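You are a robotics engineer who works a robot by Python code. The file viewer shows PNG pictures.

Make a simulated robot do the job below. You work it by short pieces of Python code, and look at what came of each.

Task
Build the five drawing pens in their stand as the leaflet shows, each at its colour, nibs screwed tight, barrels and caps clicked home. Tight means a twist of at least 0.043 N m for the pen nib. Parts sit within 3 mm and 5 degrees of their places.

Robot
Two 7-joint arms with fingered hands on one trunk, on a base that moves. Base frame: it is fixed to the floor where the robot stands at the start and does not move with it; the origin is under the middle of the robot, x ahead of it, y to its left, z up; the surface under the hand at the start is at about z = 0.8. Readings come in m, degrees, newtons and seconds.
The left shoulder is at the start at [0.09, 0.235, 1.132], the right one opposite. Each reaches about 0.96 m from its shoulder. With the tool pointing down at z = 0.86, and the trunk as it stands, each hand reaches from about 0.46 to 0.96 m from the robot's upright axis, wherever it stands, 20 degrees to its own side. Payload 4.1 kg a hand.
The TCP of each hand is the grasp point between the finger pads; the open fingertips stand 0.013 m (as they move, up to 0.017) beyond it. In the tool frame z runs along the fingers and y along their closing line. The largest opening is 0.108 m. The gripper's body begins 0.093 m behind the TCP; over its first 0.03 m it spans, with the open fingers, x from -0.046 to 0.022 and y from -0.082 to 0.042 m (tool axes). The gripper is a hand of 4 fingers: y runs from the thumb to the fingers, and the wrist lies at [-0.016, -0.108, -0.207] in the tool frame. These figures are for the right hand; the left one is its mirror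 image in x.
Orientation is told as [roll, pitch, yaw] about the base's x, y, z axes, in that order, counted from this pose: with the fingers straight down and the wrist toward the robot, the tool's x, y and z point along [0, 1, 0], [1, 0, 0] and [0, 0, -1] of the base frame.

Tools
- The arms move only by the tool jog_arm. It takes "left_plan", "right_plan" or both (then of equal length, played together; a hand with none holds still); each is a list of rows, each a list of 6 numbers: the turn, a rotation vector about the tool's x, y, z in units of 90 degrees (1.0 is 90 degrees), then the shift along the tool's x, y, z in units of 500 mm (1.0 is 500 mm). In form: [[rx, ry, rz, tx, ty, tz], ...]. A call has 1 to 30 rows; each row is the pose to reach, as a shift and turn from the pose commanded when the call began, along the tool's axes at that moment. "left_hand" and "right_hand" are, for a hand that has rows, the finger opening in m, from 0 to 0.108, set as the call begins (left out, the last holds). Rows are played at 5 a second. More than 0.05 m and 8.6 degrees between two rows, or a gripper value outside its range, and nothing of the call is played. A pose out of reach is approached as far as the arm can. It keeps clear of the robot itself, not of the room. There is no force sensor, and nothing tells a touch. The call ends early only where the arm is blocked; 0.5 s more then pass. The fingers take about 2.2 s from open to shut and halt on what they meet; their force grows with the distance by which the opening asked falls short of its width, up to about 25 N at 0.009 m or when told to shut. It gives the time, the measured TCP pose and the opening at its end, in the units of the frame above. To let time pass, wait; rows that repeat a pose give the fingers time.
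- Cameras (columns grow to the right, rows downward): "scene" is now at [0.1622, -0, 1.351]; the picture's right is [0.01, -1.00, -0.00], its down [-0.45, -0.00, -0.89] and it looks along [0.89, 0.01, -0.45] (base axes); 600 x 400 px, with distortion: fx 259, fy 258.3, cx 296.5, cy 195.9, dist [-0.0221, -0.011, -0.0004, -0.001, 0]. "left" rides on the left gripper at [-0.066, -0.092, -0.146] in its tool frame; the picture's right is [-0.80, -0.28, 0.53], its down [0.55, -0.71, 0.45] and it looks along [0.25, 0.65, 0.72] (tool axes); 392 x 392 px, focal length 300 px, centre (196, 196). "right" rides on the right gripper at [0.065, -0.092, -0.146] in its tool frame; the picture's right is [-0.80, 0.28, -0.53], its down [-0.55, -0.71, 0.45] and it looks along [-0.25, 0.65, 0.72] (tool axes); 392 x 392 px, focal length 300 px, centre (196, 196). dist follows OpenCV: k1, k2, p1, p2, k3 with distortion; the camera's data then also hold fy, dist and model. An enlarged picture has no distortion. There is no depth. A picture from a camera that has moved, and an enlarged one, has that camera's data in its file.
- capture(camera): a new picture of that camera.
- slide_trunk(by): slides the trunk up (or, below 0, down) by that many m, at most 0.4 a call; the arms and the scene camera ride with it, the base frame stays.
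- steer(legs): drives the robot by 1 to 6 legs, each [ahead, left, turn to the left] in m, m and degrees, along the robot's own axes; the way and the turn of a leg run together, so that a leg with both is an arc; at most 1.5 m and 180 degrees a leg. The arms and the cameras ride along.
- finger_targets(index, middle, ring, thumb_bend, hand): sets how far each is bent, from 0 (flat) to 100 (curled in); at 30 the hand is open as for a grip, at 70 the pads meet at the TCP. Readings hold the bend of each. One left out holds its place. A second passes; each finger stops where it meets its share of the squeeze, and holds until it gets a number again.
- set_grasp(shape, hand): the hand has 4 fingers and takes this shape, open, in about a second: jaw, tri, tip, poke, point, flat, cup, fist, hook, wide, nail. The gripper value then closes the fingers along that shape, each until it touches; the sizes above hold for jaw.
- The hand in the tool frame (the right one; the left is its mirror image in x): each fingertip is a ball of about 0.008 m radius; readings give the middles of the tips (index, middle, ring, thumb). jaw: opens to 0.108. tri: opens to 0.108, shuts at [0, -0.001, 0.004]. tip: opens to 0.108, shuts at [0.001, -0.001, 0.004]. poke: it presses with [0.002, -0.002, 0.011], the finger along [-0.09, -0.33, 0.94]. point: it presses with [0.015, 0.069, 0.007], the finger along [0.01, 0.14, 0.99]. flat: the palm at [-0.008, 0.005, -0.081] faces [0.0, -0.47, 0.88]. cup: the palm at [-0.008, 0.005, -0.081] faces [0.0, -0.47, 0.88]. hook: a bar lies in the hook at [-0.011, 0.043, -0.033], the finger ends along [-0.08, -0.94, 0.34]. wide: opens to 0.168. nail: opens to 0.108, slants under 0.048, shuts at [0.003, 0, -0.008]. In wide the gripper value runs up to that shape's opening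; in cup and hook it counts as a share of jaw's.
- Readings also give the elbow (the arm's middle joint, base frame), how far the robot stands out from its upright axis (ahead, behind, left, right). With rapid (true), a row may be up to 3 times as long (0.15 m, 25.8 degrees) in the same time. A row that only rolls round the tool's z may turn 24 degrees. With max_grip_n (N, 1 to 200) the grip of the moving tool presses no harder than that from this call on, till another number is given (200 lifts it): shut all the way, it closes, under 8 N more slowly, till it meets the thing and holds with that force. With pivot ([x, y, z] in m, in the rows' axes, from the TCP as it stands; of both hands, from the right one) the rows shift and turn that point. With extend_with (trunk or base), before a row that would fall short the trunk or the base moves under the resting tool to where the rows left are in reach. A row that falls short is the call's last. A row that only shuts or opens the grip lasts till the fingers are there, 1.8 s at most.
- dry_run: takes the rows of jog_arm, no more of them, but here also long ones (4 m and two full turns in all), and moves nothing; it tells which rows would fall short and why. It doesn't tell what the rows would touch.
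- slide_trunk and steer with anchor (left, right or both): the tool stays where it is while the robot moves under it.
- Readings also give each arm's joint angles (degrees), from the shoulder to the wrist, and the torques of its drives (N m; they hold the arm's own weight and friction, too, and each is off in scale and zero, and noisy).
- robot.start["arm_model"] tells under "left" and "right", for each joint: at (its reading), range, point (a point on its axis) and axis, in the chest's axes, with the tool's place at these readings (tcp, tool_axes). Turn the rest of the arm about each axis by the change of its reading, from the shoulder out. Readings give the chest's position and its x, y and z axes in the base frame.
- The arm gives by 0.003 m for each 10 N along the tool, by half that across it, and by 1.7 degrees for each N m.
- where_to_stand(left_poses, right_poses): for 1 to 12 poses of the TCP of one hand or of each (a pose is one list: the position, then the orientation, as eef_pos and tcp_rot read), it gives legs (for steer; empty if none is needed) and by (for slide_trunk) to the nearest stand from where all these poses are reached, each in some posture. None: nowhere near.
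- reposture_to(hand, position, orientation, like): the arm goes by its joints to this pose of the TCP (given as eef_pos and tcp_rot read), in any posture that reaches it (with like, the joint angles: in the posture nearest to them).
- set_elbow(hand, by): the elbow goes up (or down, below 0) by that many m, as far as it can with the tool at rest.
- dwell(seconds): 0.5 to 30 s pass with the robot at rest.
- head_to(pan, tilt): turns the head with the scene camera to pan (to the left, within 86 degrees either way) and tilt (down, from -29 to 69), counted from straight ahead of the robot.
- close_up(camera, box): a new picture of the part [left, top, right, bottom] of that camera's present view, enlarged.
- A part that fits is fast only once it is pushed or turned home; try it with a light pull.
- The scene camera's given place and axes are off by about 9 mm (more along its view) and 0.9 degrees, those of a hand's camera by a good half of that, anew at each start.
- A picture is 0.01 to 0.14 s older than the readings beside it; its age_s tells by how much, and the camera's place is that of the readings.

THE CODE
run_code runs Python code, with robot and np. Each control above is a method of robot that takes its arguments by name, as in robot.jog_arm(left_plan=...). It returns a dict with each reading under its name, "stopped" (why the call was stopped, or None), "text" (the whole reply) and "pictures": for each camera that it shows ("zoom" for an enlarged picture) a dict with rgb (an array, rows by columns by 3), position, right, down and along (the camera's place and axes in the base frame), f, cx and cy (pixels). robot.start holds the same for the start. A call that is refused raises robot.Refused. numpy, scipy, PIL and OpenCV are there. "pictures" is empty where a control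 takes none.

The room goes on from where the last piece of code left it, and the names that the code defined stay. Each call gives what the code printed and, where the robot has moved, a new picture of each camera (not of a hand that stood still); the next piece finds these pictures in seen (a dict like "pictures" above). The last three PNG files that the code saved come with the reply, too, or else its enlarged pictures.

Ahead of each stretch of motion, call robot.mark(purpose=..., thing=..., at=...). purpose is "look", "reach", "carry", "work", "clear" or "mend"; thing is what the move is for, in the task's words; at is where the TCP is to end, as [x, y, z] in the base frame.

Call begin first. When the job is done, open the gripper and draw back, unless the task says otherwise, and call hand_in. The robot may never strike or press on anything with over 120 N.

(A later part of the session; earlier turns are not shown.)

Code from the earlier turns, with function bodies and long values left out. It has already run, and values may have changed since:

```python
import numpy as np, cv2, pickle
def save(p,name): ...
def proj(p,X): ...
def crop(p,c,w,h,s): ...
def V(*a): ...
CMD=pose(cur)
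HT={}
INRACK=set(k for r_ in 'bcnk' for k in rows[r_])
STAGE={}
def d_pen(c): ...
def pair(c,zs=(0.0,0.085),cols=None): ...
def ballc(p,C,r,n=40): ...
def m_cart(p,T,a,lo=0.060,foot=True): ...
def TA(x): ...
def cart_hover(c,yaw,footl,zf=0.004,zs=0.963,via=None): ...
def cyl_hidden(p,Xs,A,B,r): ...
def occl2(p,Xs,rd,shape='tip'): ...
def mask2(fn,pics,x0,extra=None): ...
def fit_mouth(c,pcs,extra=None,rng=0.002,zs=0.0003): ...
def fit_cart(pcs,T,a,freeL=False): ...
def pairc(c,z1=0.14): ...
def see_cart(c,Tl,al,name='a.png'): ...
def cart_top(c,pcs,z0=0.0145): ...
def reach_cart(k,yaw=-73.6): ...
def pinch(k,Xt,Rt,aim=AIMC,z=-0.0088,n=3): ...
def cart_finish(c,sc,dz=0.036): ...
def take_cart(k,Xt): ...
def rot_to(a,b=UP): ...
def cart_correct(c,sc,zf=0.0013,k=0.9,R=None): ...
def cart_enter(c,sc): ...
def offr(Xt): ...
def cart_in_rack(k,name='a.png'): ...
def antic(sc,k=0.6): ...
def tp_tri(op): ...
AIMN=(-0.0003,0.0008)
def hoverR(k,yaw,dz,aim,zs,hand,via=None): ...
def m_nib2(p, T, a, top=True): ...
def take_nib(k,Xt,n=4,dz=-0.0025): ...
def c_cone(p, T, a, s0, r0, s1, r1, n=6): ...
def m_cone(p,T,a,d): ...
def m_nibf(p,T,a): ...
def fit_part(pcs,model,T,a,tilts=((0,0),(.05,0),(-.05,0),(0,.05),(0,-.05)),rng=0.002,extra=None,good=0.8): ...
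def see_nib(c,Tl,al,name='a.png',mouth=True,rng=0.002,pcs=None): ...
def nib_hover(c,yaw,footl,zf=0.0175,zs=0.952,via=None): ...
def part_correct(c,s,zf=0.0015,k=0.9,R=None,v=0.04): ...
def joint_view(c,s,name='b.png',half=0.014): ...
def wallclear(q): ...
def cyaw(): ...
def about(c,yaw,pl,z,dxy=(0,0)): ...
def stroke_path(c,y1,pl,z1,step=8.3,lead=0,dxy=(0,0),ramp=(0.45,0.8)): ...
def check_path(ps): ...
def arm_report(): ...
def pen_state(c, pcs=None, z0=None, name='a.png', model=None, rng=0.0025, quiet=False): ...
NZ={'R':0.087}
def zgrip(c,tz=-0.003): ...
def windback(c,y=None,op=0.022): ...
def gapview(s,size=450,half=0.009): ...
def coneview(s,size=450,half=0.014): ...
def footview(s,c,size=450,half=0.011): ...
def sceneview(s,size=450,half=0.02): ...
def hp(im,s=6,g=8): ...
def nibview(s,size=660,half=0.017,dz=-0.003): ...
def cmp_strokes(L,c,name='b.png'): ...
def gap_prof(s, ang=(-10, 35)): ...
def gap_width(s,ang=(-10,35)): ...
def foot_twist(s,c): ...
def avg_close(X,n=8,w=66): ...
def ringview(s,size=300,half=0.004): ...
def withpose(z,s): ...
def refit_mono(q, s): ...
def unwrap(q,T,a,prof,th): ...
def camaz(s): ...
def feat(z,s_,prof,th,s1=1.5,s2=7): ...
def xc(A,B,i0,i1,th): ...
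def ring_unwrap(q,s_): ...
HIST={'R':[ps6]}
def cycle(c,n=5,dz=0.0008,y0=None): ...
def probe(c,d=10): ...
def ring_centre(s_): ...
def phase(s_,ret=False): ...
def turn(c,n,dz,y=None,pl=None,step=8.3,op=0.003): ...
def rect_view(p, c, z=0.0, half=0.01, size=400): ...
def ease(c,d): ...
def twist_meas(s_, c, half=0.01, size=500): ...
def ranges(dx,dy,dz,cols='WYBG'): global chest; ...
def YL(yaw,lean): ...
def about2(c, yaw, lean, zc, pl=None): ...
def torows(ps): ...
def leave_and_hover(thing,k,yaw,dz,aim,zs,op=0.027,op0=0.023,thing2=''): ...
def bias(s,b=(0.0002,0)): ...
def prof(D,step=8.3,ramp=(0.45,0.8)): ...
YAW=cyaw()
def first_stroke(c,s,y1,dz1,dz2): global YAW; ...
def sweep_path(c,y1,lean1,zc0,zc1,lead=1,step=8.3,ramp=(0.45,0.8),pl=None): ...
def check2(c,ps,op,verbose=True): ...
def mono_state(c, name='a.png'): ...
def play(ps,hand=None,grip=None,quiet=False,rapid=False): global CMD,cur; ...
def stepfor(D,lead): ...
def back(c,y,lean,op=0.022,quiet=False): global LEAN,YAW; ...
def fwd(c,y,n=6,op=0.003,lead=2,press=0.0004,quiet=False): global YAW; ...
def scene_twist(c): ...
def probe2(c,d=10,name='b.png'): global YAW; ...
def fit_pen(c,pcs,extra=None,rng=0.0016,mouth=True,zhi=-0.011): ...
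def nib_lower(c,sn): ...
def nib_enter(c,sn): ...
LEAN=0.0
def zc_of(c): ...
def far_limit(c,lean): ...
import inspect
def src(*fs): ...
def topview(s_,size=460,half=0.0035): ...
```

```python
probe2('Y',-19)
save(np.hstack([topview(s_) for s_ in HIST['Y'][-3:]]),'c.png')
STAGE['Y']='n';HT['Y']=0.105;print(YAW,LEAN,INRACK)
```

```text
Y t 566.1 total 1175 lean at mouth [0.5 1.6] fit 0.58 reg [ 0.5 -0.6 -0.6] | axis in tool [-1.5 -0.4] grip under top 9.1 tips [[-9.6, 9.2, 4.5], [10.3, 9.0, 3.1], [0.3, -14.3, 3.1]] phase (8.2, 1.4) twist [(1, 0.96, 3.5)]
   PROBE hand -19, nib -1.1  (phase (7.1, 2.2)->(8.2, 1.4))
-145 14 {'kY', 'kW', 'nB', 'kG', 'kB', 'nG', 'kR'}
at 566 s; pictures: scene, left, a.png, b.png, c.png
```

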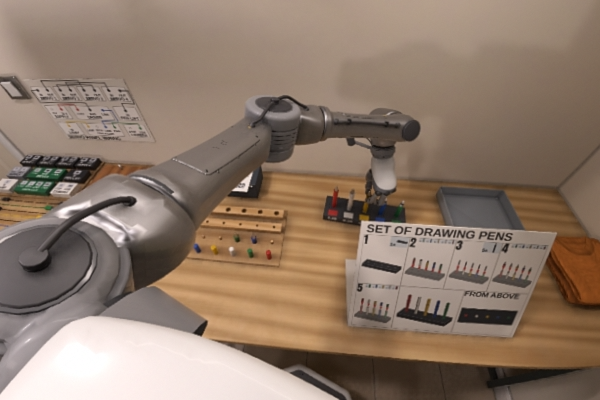

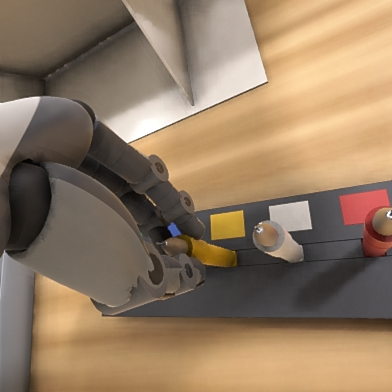

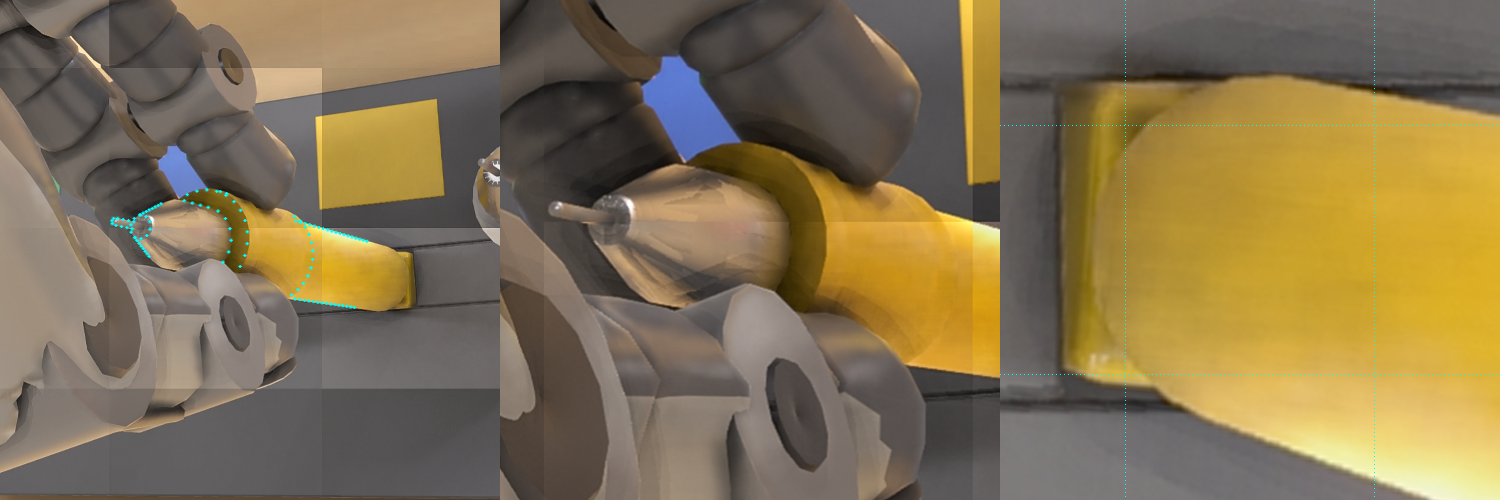

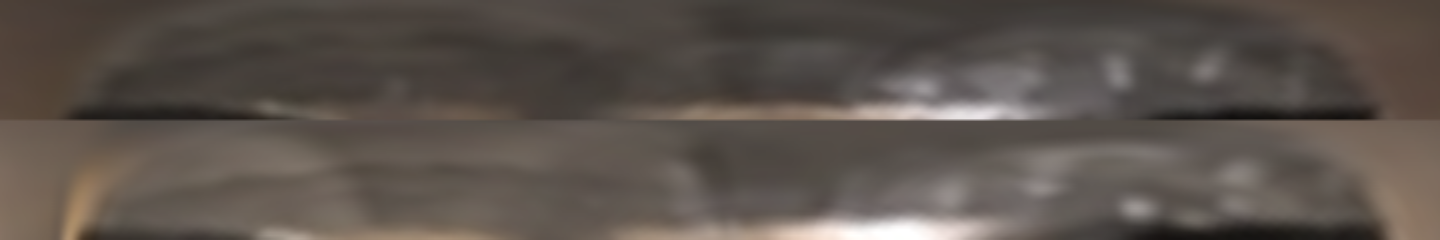

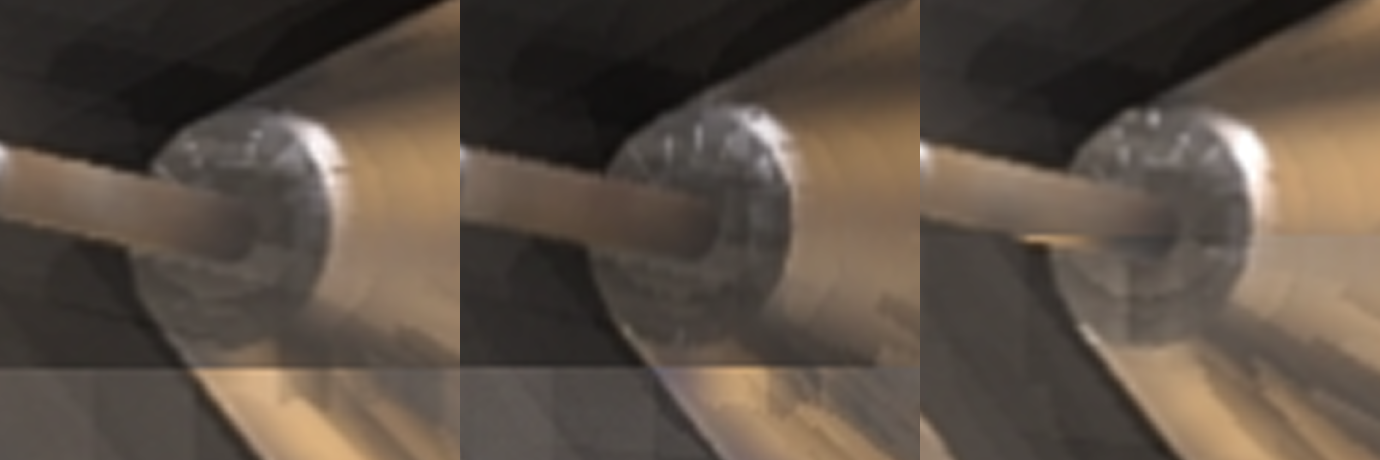

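```python
Xt,Rt,q=leave_and_hover('yellow nib','nB',-73,0.036,AIMN,0.965,thing2='blue nib')
```

```text
room on the way out 18.1
t 572.7 cmd [ 0.7194 -0.0356  0.8706] err mm [-2.1  0.  -0.8] rot [0.1, -0.1, -73.0] open 0.0258 q [46, 87, -88, 122, 91, -17, -37]  
regR 204 0.68 0.83 shift [-0.5  1.1 -0.8] turn [ 0.08  0.58 -0.01]
nB in tool [-0.2  0.7 36.1] tool-cmd [-2.3 -1.   0.1] rpy [  0.64  -0.35 -73.01] tips [[-9.3, 21.4, 4.4], [1.0, -21.6, 3.1]]
at 573 s; pictures: scene, left, a.png
```

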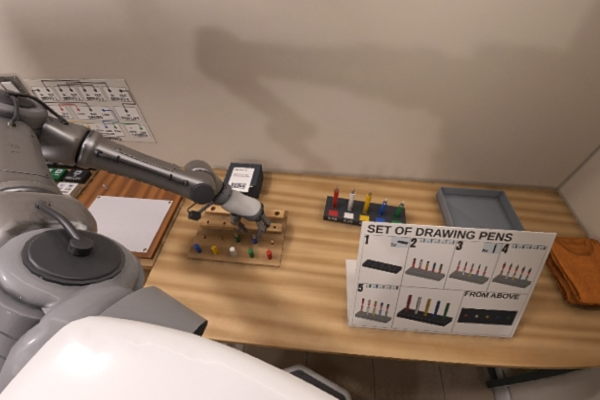

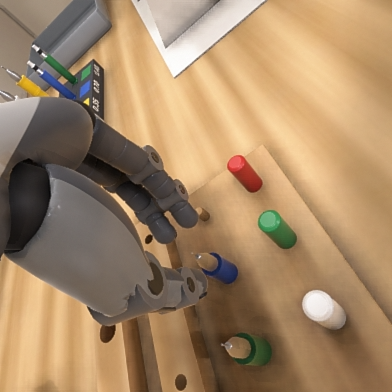

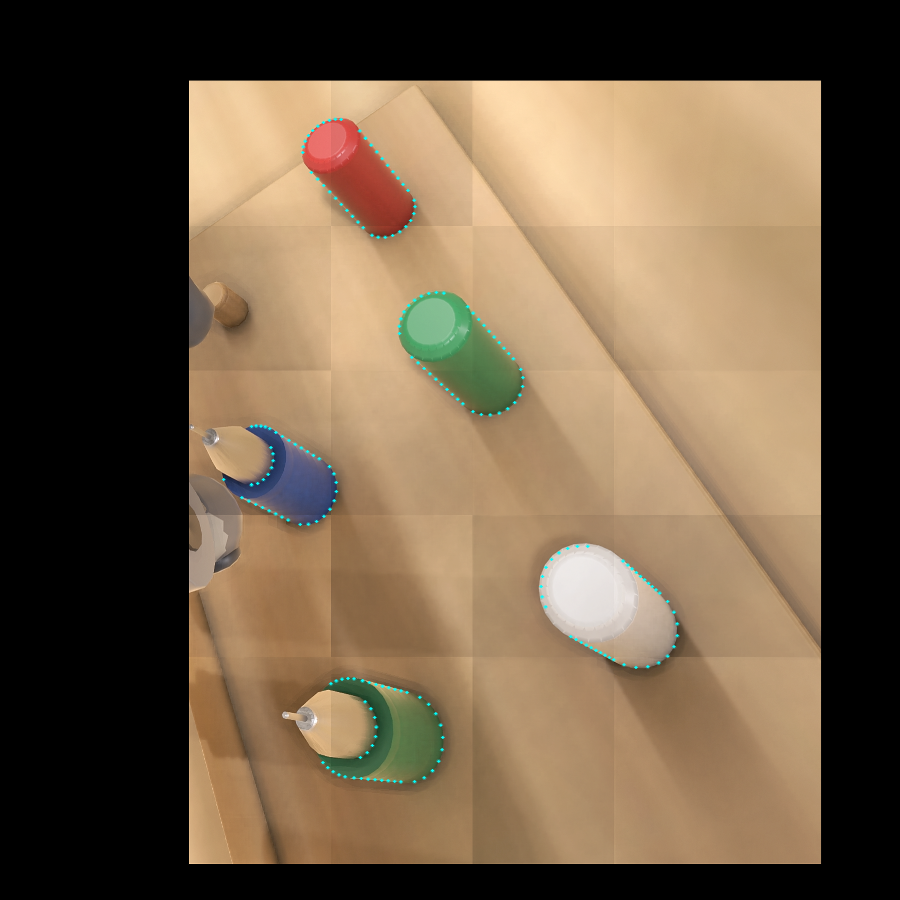

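```python
Tl=take_nib('nB',Xt)
```

```text
t 573.8 cmd [ 0.7196 -0.0356  0.8315] err mm [-1.3 -1.   0.7] rot [-0.2, -0.1, -73.1] open 0.0258 q [43, 82, -89, 118, 91, -15, -39]  
regR 204 0.6 0.89 shift [-0.1  0.2 -0.6] turn [-0.08  0.57 -0.11]
nB in tool [-0.9  0.1 -2.1] tool-cmd [-1.2 -1.5  1. ] rpy [  0.4   -0.22 -72.95] tips [[-9.3, 21.4, 4.4], [1.0, -21.6, 3.1]]
t 575.5 cmd [ 0.719  -0.0353  0.8312] err mm [-1.8  0.2  1.5] rot [-0.1, -0.1, -73.1] open 0.0096 q [43, 82, -89, 118, 91, -15, -39]  
held? tips [[-9.4, 12.1, 5.5], [10.0, 10.7, 4.1], [0.6, -13.6, 2.9]] open 0.0096
regR 164 0.7 0.66 shift [-0.1  0.9 -0. ] turn [ 0.01  0.18 -0.14]
nib in tool [-0.4  1.  -2.6]
at 576 s; pictures: scene, left, c.png, a.png
```

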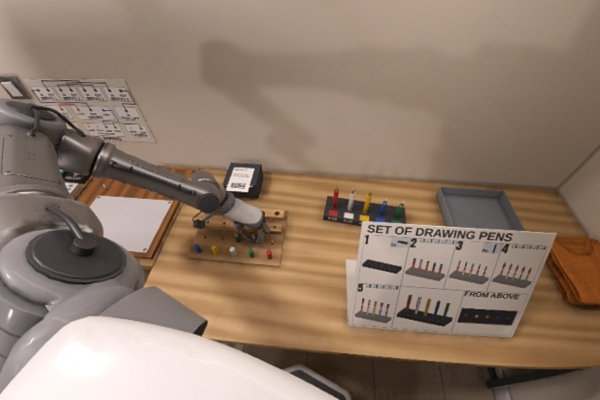

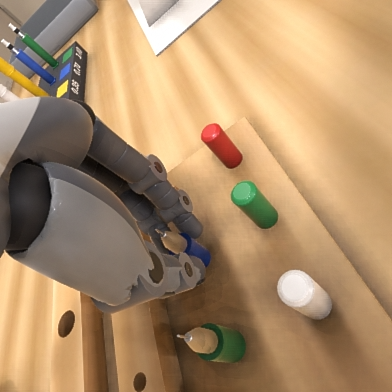

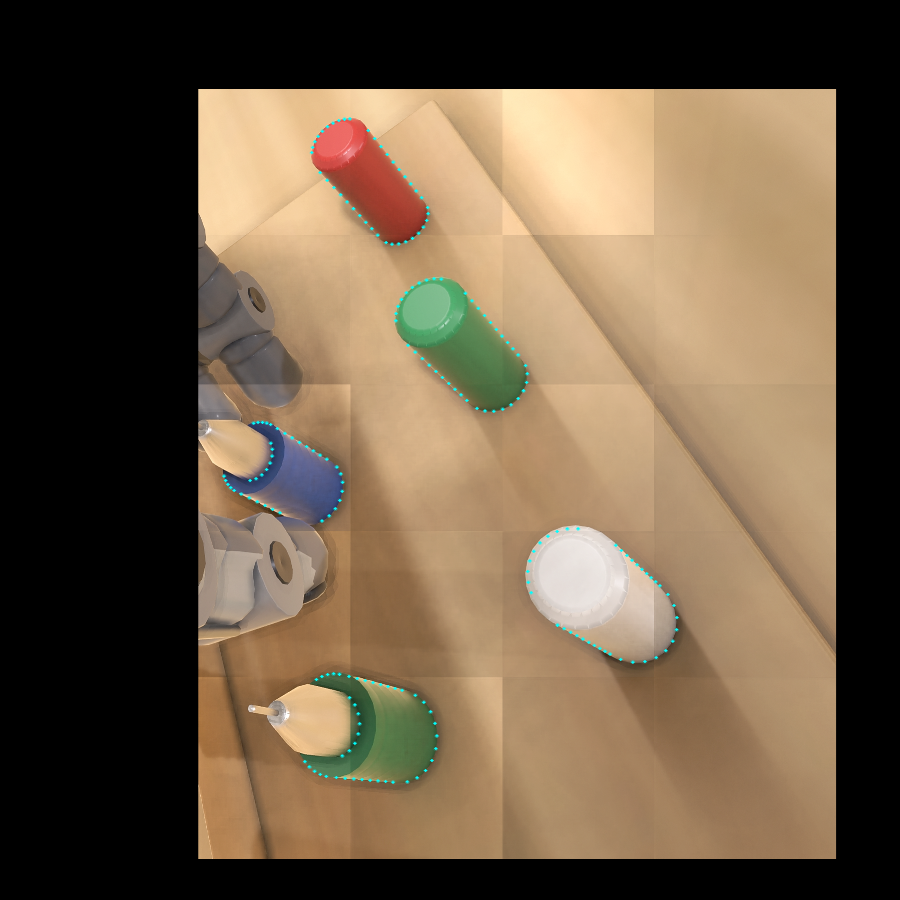

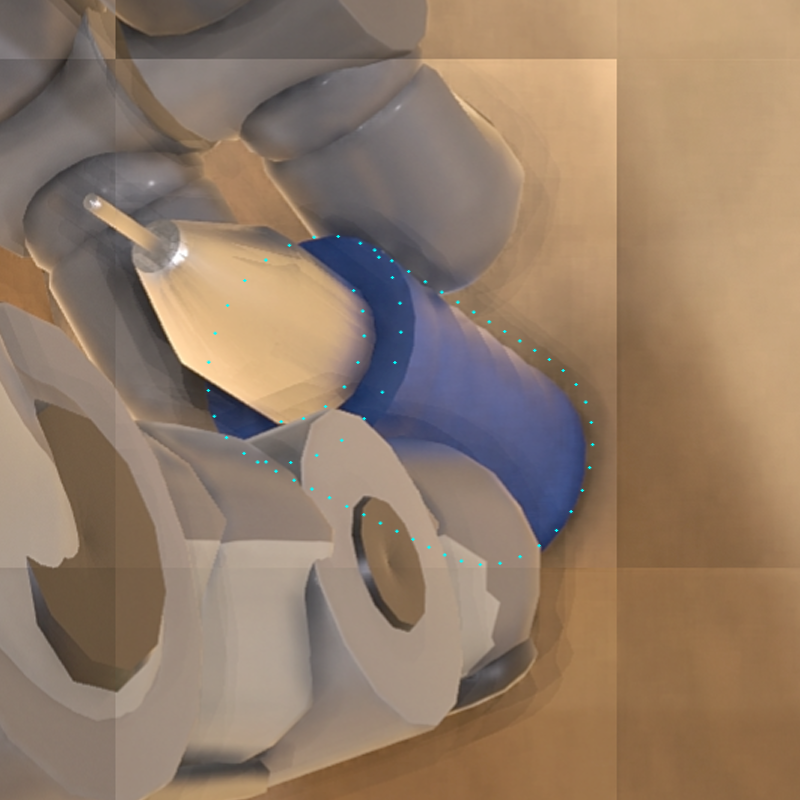

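```python
INRACK.discard('nB');c='B'
nib_hover(c,-80,V(-0.0003,0,Tl[2]+0.0252),zf=0.0165,zs=0.968)
sn=see_nib(c,V(-0.0003,0.0003,Tl[2]),V(0,0,-1))
```

```text
t 580.2 cmd [ 0.9616 -0.3865  0.935 ] err mm [-2.1  2.1 -0.5] rot [-0.1, 0.1, -79.9] open 0.0089 q [71, 36, -79, 80, 95, -41, -25]  
reg shifts [[-1.0, 0.7, -0.9], [0.8, 0.2, -0.8]]
nib fit 0.84 0.34 tilt [-0.6 -1.4] top in tool [-0.6  0.8 -2.5] foot [-0.2  0.3 22.5] tool-cmd [-1.3  1.1  0.6]
mouth-hole [-0.1  0.  67.3] 0.88 FOOT-MOUTH [ 1.21  0.07 16.08] tips [[-9.4, 12.1, 5.0], [9.9, 12.6, 4.2], [0.6, -13.6, 2.9]]
at 580 s; pictures: scene, left, a.png
```

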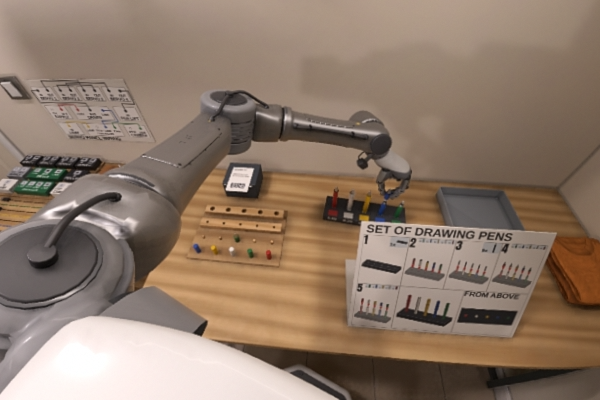

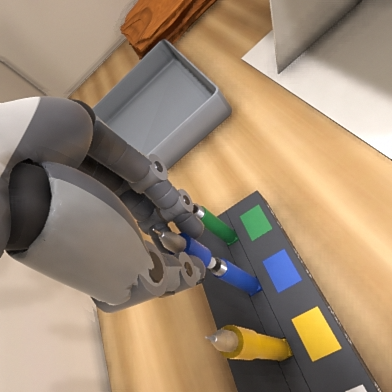

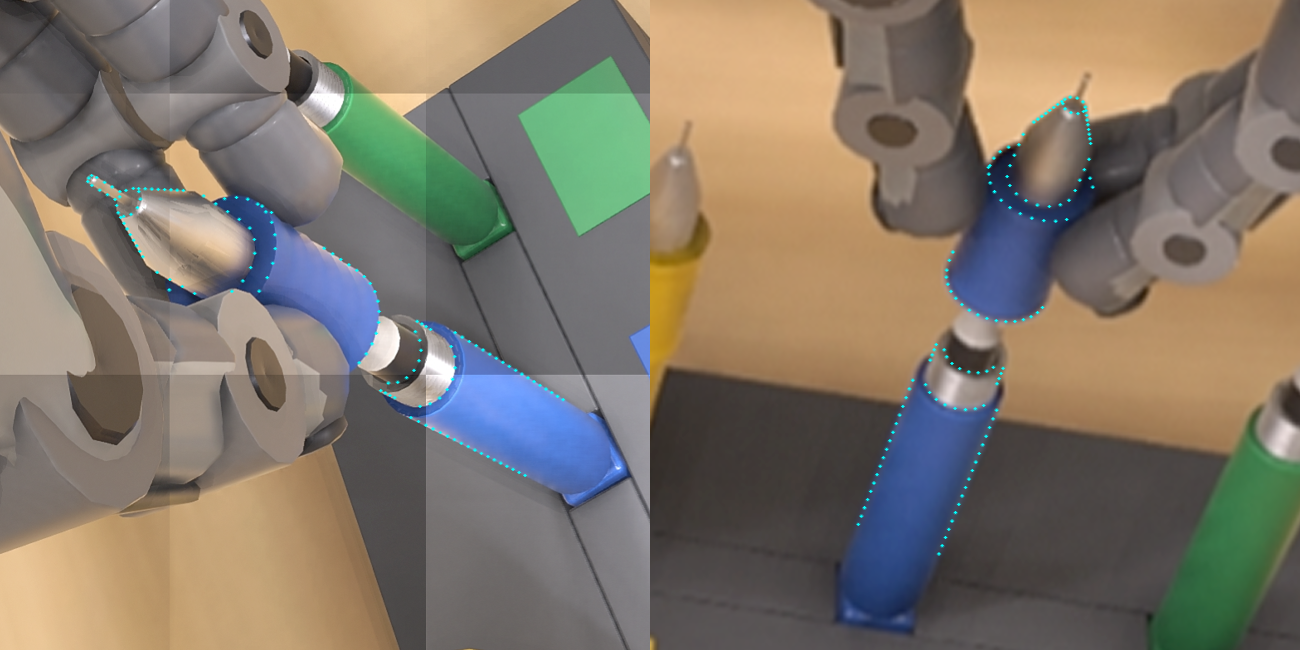

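```python
sn=nib_lower(c,sn)
```

```text
t 581.2 cmd [ 0.9611 -0.3854  0.9205] err mm [-1.3  1.4  1.4] rot [-0.8, -1.1, -79.8] open 0.0089 q [69, 35, -78, 78, 97, -41, -28]  
reg shifts [[0.1, 0.5, -0.3], [0.7, 0.1, -0.6]]
nib fit 0.86 0.42 tilt [ 0.  -0.3] top in tool [-0.5  0.9 -2.3] foot [-0.1  0.3 22.7] tool-cmd [-1.3  0.4  1.6]
mouth-hole [-0.1 -0.  67.3] 0.86 FOOT-MOUTH [ 0.57 -0.01  2.46] tips [[-9.4, 12.1, 5.0], [9.9, 12.6, 4.2], [0.6, -13.6, 2.9]]
at 581 s; pictures: scene, left, a.png
```

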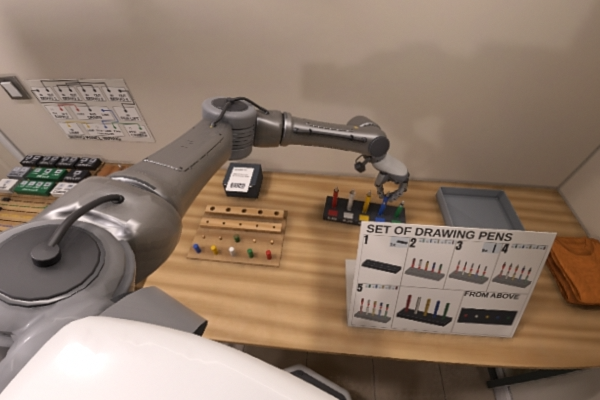

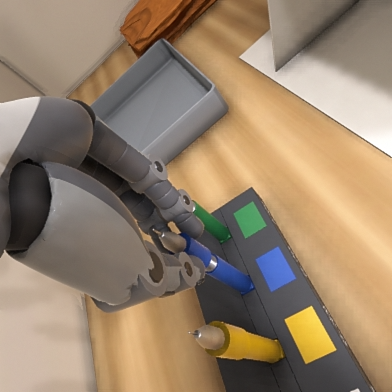

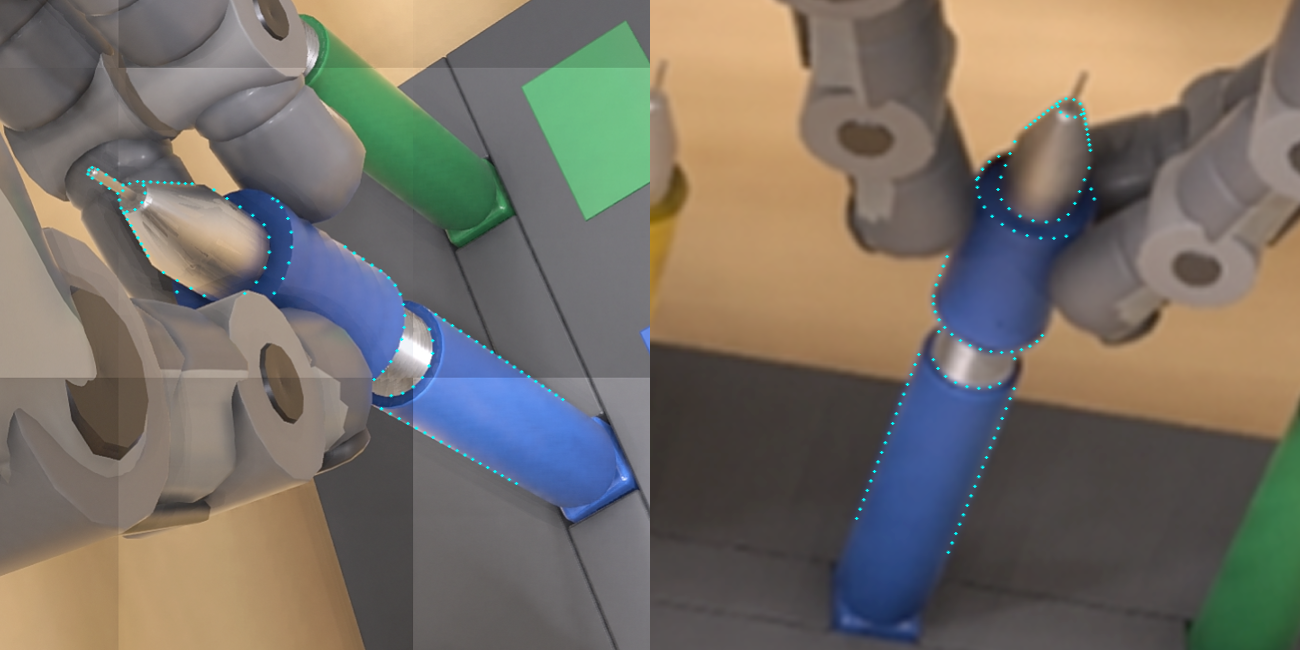

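```python
sn=nib_enter(c,sn)
NZ[c]=0.0863
for ln in (0,8,12,14,16,20): print(ln,far_limit(c,ln))
```

```text
t 582.5 cmd [ 0.9608 -0.3854  0.9153] err mm [-0.5  0.4  0.3] rot [-0.8, -1.1, -79.8] open 0.0089 q [69, 34, -78, 77, 97, -41, -28]  
reg shifts [[0.9, 0.5, -1.2], [0.9, 0.1, -0.8]]
nib fit 0.86 0.37 tilt [ 0.1 -0.4] top in tool [-0.5  0.9 -2.4] foot [-0.1  0.3 22.6] tool-cmd [-1.2 -0.1  1.4]
mouth-hole [-0.2 -0.  67.3] 0.81 FOOT-MOUTH [ 0.4  -0.46 -2.87] tips [[-9.4, 12.1, 5.0], [9.9, 12.6, 4.2], [0.6, -13.6, 2.9]]
slid up 0.0
0 [(-90, 68), (-105, 56), (-120, 38)]
8 [(-90, 67), (-105, 58), (-120, 47), (-135, 30)]
12 [(-90, 66), (-105, 58), (-120, 50), (-135, 40), (-150, 21)]
14 [(-90, 65), (-105, 59), (-120, 51), (-135, 43), (-150, 34), (-165, 20)]
16 [(-90, 64), (-105, 59), (-120, 53), (-135, 46), (-150, 40), (-165, 35), (-180, 32), (-195, 33), (-210, 38)]
20 [(-90, 62), (-105, 58), (-120, 54), (-135, 51), (-150, 48), (-165, 47), (-180, 46), (-195, 48), (-210, 50)]
at 583 s; pictures: scene, left, a.png
```

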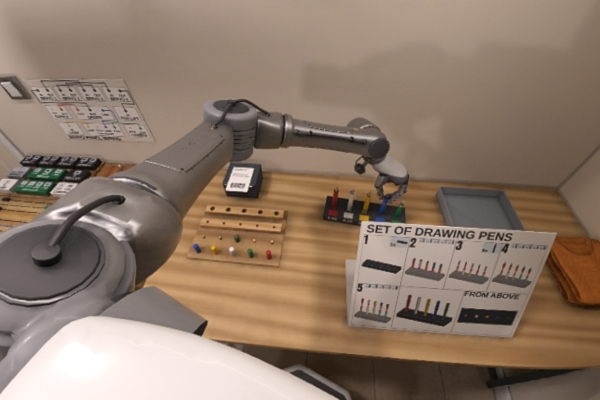

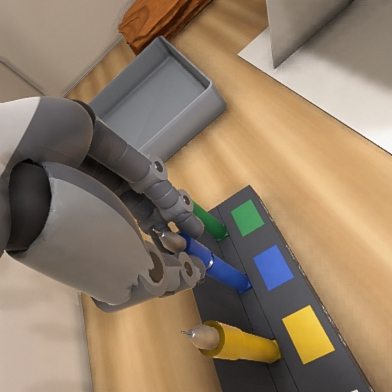

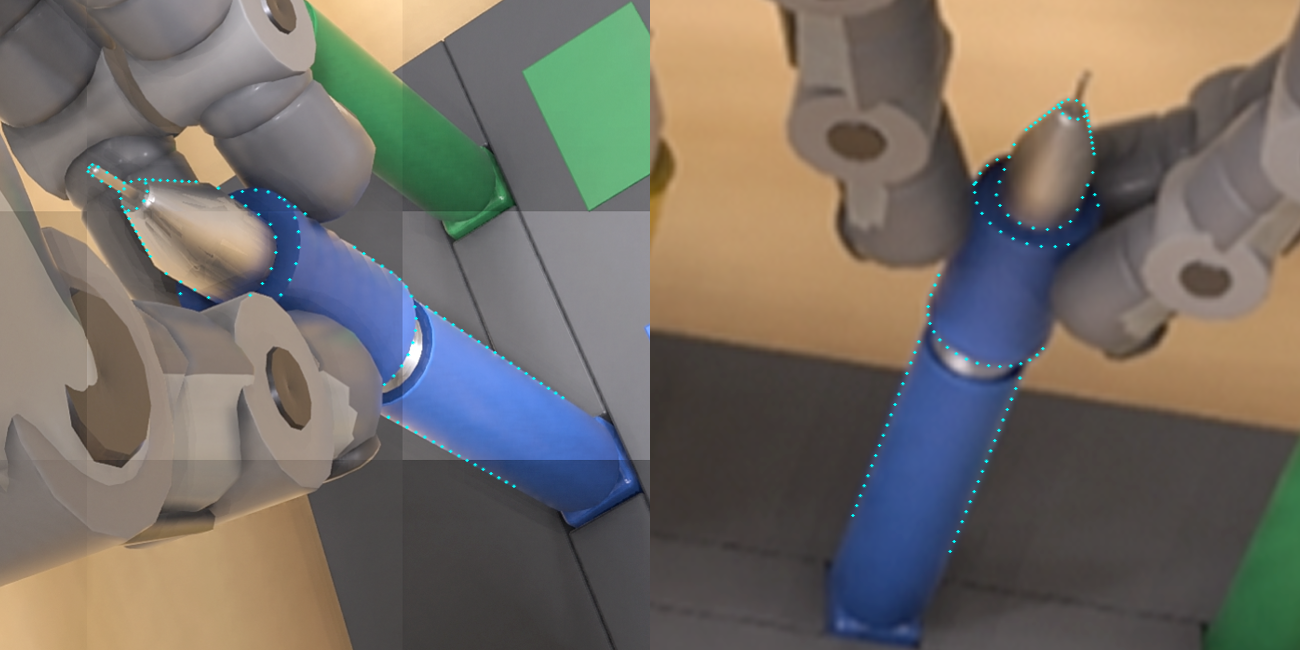

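```python
robot.mark(purpose='work',thing='blue nib',at=[float(v) for v in CMD[0]-V(0,0,0.003)])
first_stroke(c,sn,-110,0.0026,0.0012)
LEAN=0.0;NZ[c]=0.0863;HIST[c]=[pen_state(c)];NZ[c]=0.0863
```

```text
t 584.6 cmd [ 0.9617 -0.3852  0.9115] err mm [-0.8  0.1  0.3] rot [-1.0, -1.6, -109.8] open 0.0107 q [70, 22, -66, 51, 111, -69, -75]  
  leaflet 172 wall 66 tq [26.59, 6.52, 5.28, 1.69, -0.11, 0.06, 0.31]
reg shifts [[0.1, -0.1, -2.0], [0.6, 0.2, -0.6]]
B lean at mouth [0.8 0.2] TOP 86.7 fit 0.78 0.59 | axis in tool [-0.2  0.7] top z in tool -3.2 tool-cmd [-1.2  0.3  1.6] tips [[-9.1, 12.1, 4.0], [9.1, 11.0, 3.9], [0.6, -13.6, 2.9]]
at 585 s; pictures: scene, left, a.png
```

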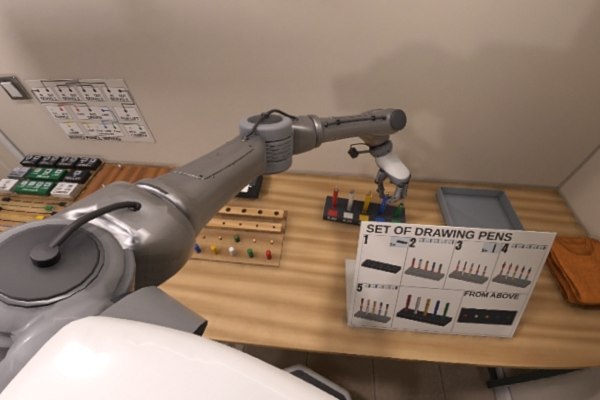

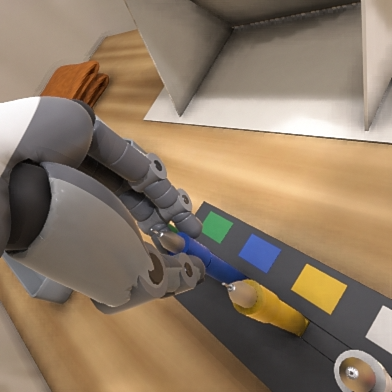

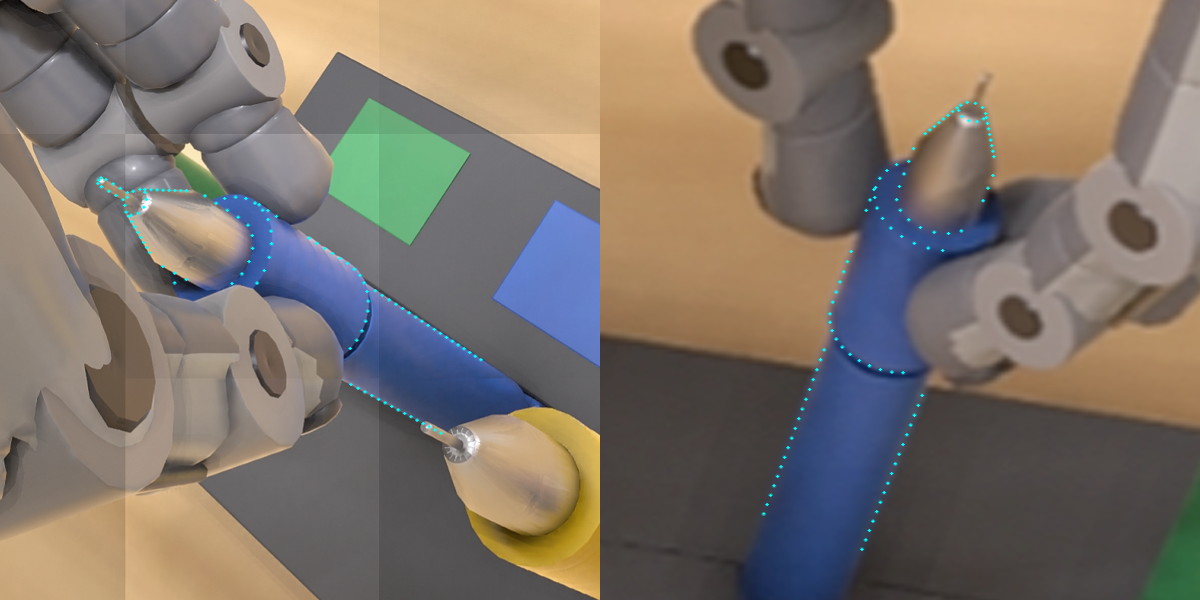

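```python
back(c,35,14); fwd(c,-130); s=mono_state(c); scene_twist(c)
_nz=NZ[c]; pen_state(c,name='b.png'); NZ[c]=_nz; print(_nz)
```

```text
plan: rows 20 leaflet 37 wall 63 room 8.8 q end [67, 21, -77, 76, 50, -86, 111]
t 589.9 cmd [ 0.9609 -0.3849  0.9107] err mm [-0.9  1.1  0.2] rot [0.1, 14.2, 35.1] open 0.0218 q [73, 24, -86, 78, 57, -81, 116]  
  leaflet 36 wall 159 tq [25.88, 5.8, 6.8, 0.85, -1.2, -0.21, 0.32]
  plan: rows 24 leaflet 38 wall 93 room 8.8 q end [74, 15, -70, 46, 100, -78, -85]
t 595.8 cmd [ 0.9613 -0.3867  0.9099] err mm [-2.1 -1.   0.1] rot [0.0, 13.5, -130.0] open 0.0103 q [76, 17, -76, 49, 106, -75, -84]  
  leaflet 150 wall 96 tq [26.85, 7.24, 3.75, 0.2, -0.44, 0.02, 0.38]
B t 595.8 total 195 lean at mouth [ 0.  -0.2] fit 0.66 reg [ 0.1 -0.2 -0.3] | axis in tool [-0.9  0.8] grip under top 8.6 tips [[-9.7, 11.8, 4.8], [10.2, 9.8, 3.3], [-0.2, -14.1, 2.7]] phase (2.3, 3.0) twist [(1, 1.0, -4.0)]
   scene: stand shift [ 0.8  0.2 -0.7] twist -5.75
reg shifts [[0.1, -0.2, -0.3], [0.8, 0.1, -0.7]]
B lean at mouth [-0.  -0.4] TOP 86.49 fit 0.75 0.49 | axis in tool [-1.1  0.7] top z in tool -5.2 tool-cmd [-1.6 -0.4  0.8] tips [[-9.7, 11.8, 4.8], [10.2, 9.8, 3.3], [-0.2, -14.1, 2.7]]
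0.08593333333333333
at 596 s; pictures: scene, left, a.png, b.png
```

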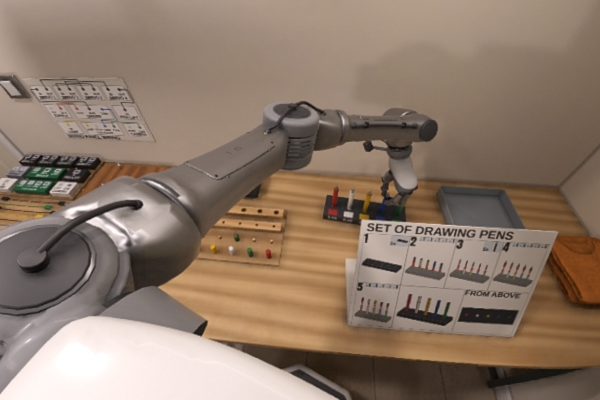

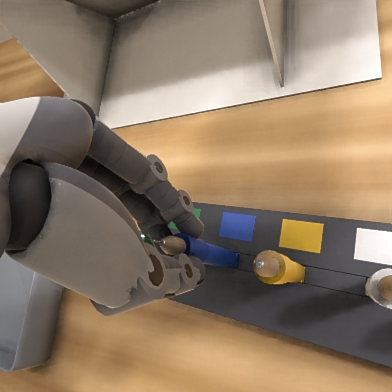

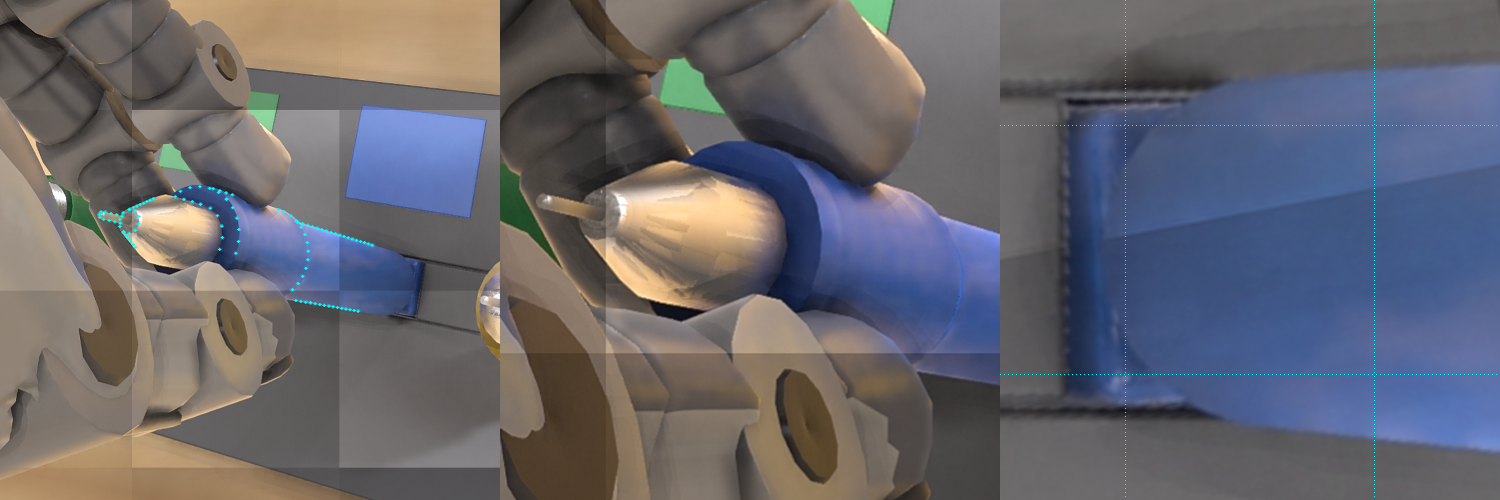

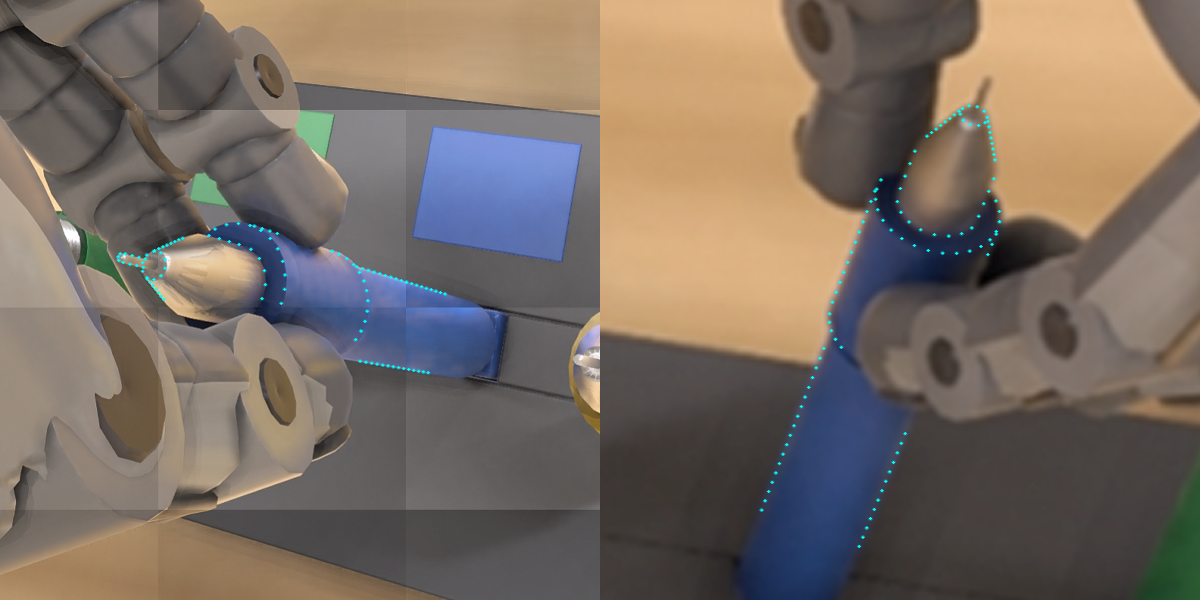

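```python
_s=inspect.getsource(twist_meas).replace("cv2.INTER_CUBIC)[...,0]","cv2.INTER_CUBIC)[...,{'B':2,'G':1}.get(c,0)]");exec(_s)
print(twist_meas(HIST['B'][-1],'B'))
for i in range(2): back(c,35,14,quiet=True); fwd(c,-130,quiet=True)
s=mono_state(c); scene_twist(c)
_nz=NZ[c]; pen_state(c,name='b.png'); NZ[c]=_nz; print(_nz)
```

```text
[(1, np.float64(1.0), np.float64(-3.25))]
B t 619.2 total 525 lean at mouth [1.7 0.5] fit 0.7 reg [ 0.4 -0.2 -1.2] | axis in tool [-1.   0.1] grip under top 9.2 tips [[-8.2, 11.4, 3.8], [8.5, 10.0, 2.9], [-0.1, -14.6, 3.6]] phase (18.9, 2.0) twist [(1, 1.0, -1.75)]
   scene: stand shift [ 0.9  0.2 -0.7] twist 2.0
reg shifts [[0.4, -0.2, -1.2], [0.8, 0.2, -0.7]]
B lean at mouth [1.6 0.6] TOP 85.39 fit 0.8 0.48 | axis in tool [-1.1  0.1] top z in tool -5.1 tool-cmd [-0.1  0.1  0.4] tips [[-8.2, 11.4, 3.8], [8.5, 10.0, 2.9], [-0.1, -14.6, 3.6]]
0.0852
at 619 s; pictures: scene, a.png, b.png
```

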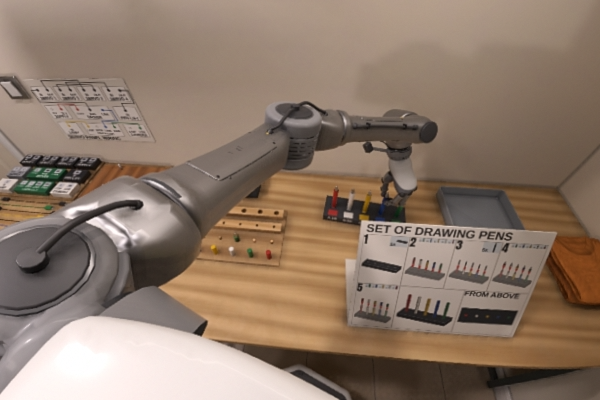

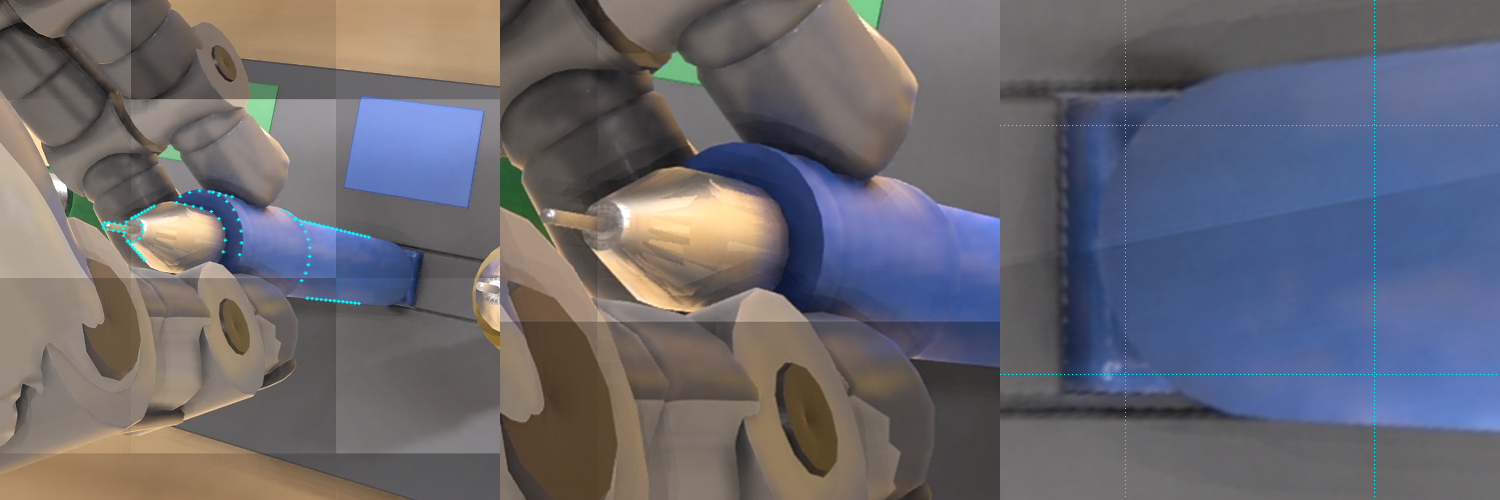

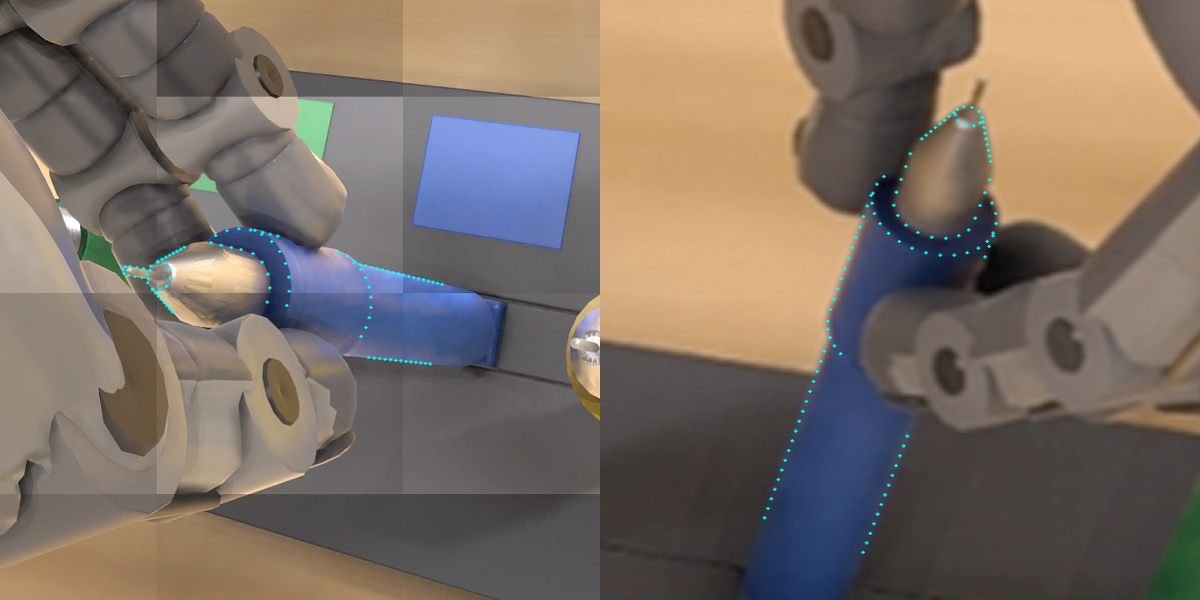

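```python
for i in range(3):
    back(c,35,14,quiet=True); fwd(c,-130,quiet=True)
    if i: s=mono_state(c)
scene_twist(c)
_nz=NZ[c]; pen_state(c,name='b.png'); NZ[c]=_nz; print(_nz)
```

```text
B t 642.8 total 855 lean at mouth [2.4 0.7] fit 0.61 reg [ 1.2  0.2 -0.8] | axis in tool [-0.4  0.4] grip under top 9.2 tips [[-9.3, 11.8, 3.5], [9.8, 10.5, 3.2], [0.3, -14.6, 2.4]] phase (1.0, 1.3) twist [(1, 1.0, 0.75)]
B t 654.6 total 1020 lean at mouth [ 0.5 -0.8] fit 0.52 reg [ 0.5  0.4 -1.9] | axis in tool [-0.8  2.3] grip under top 8.0 tips [[-10.3, 12.5, 3.6], [10.4, 12.4, 4.4], [0.8, -13.0, 2.9]] phase (0.4, 1.2) twist [(1, 1.0, 2.5)]
   scene: stand shift [ 0.9  0.1 -0.7] twist 6.75
reg shifts [[0.5, 0.4, -1.9], [0.8, 0.1, -0.8]]
B lean at mouth [ 0.5 -0.4] TOP 84.95 fit 0.75 0.5 | axis in tool [-1.2  2. ] top z in tool -5.1 tool-cmd [-0.1  0.5  1.5] tips [[-10.3, 12.5, 3.6], [10.4, 12.4, 4.4], [0.8, -13.0, 2.9]]
0.0841
at 655 s; pictures: scene, a.png, b.png
```

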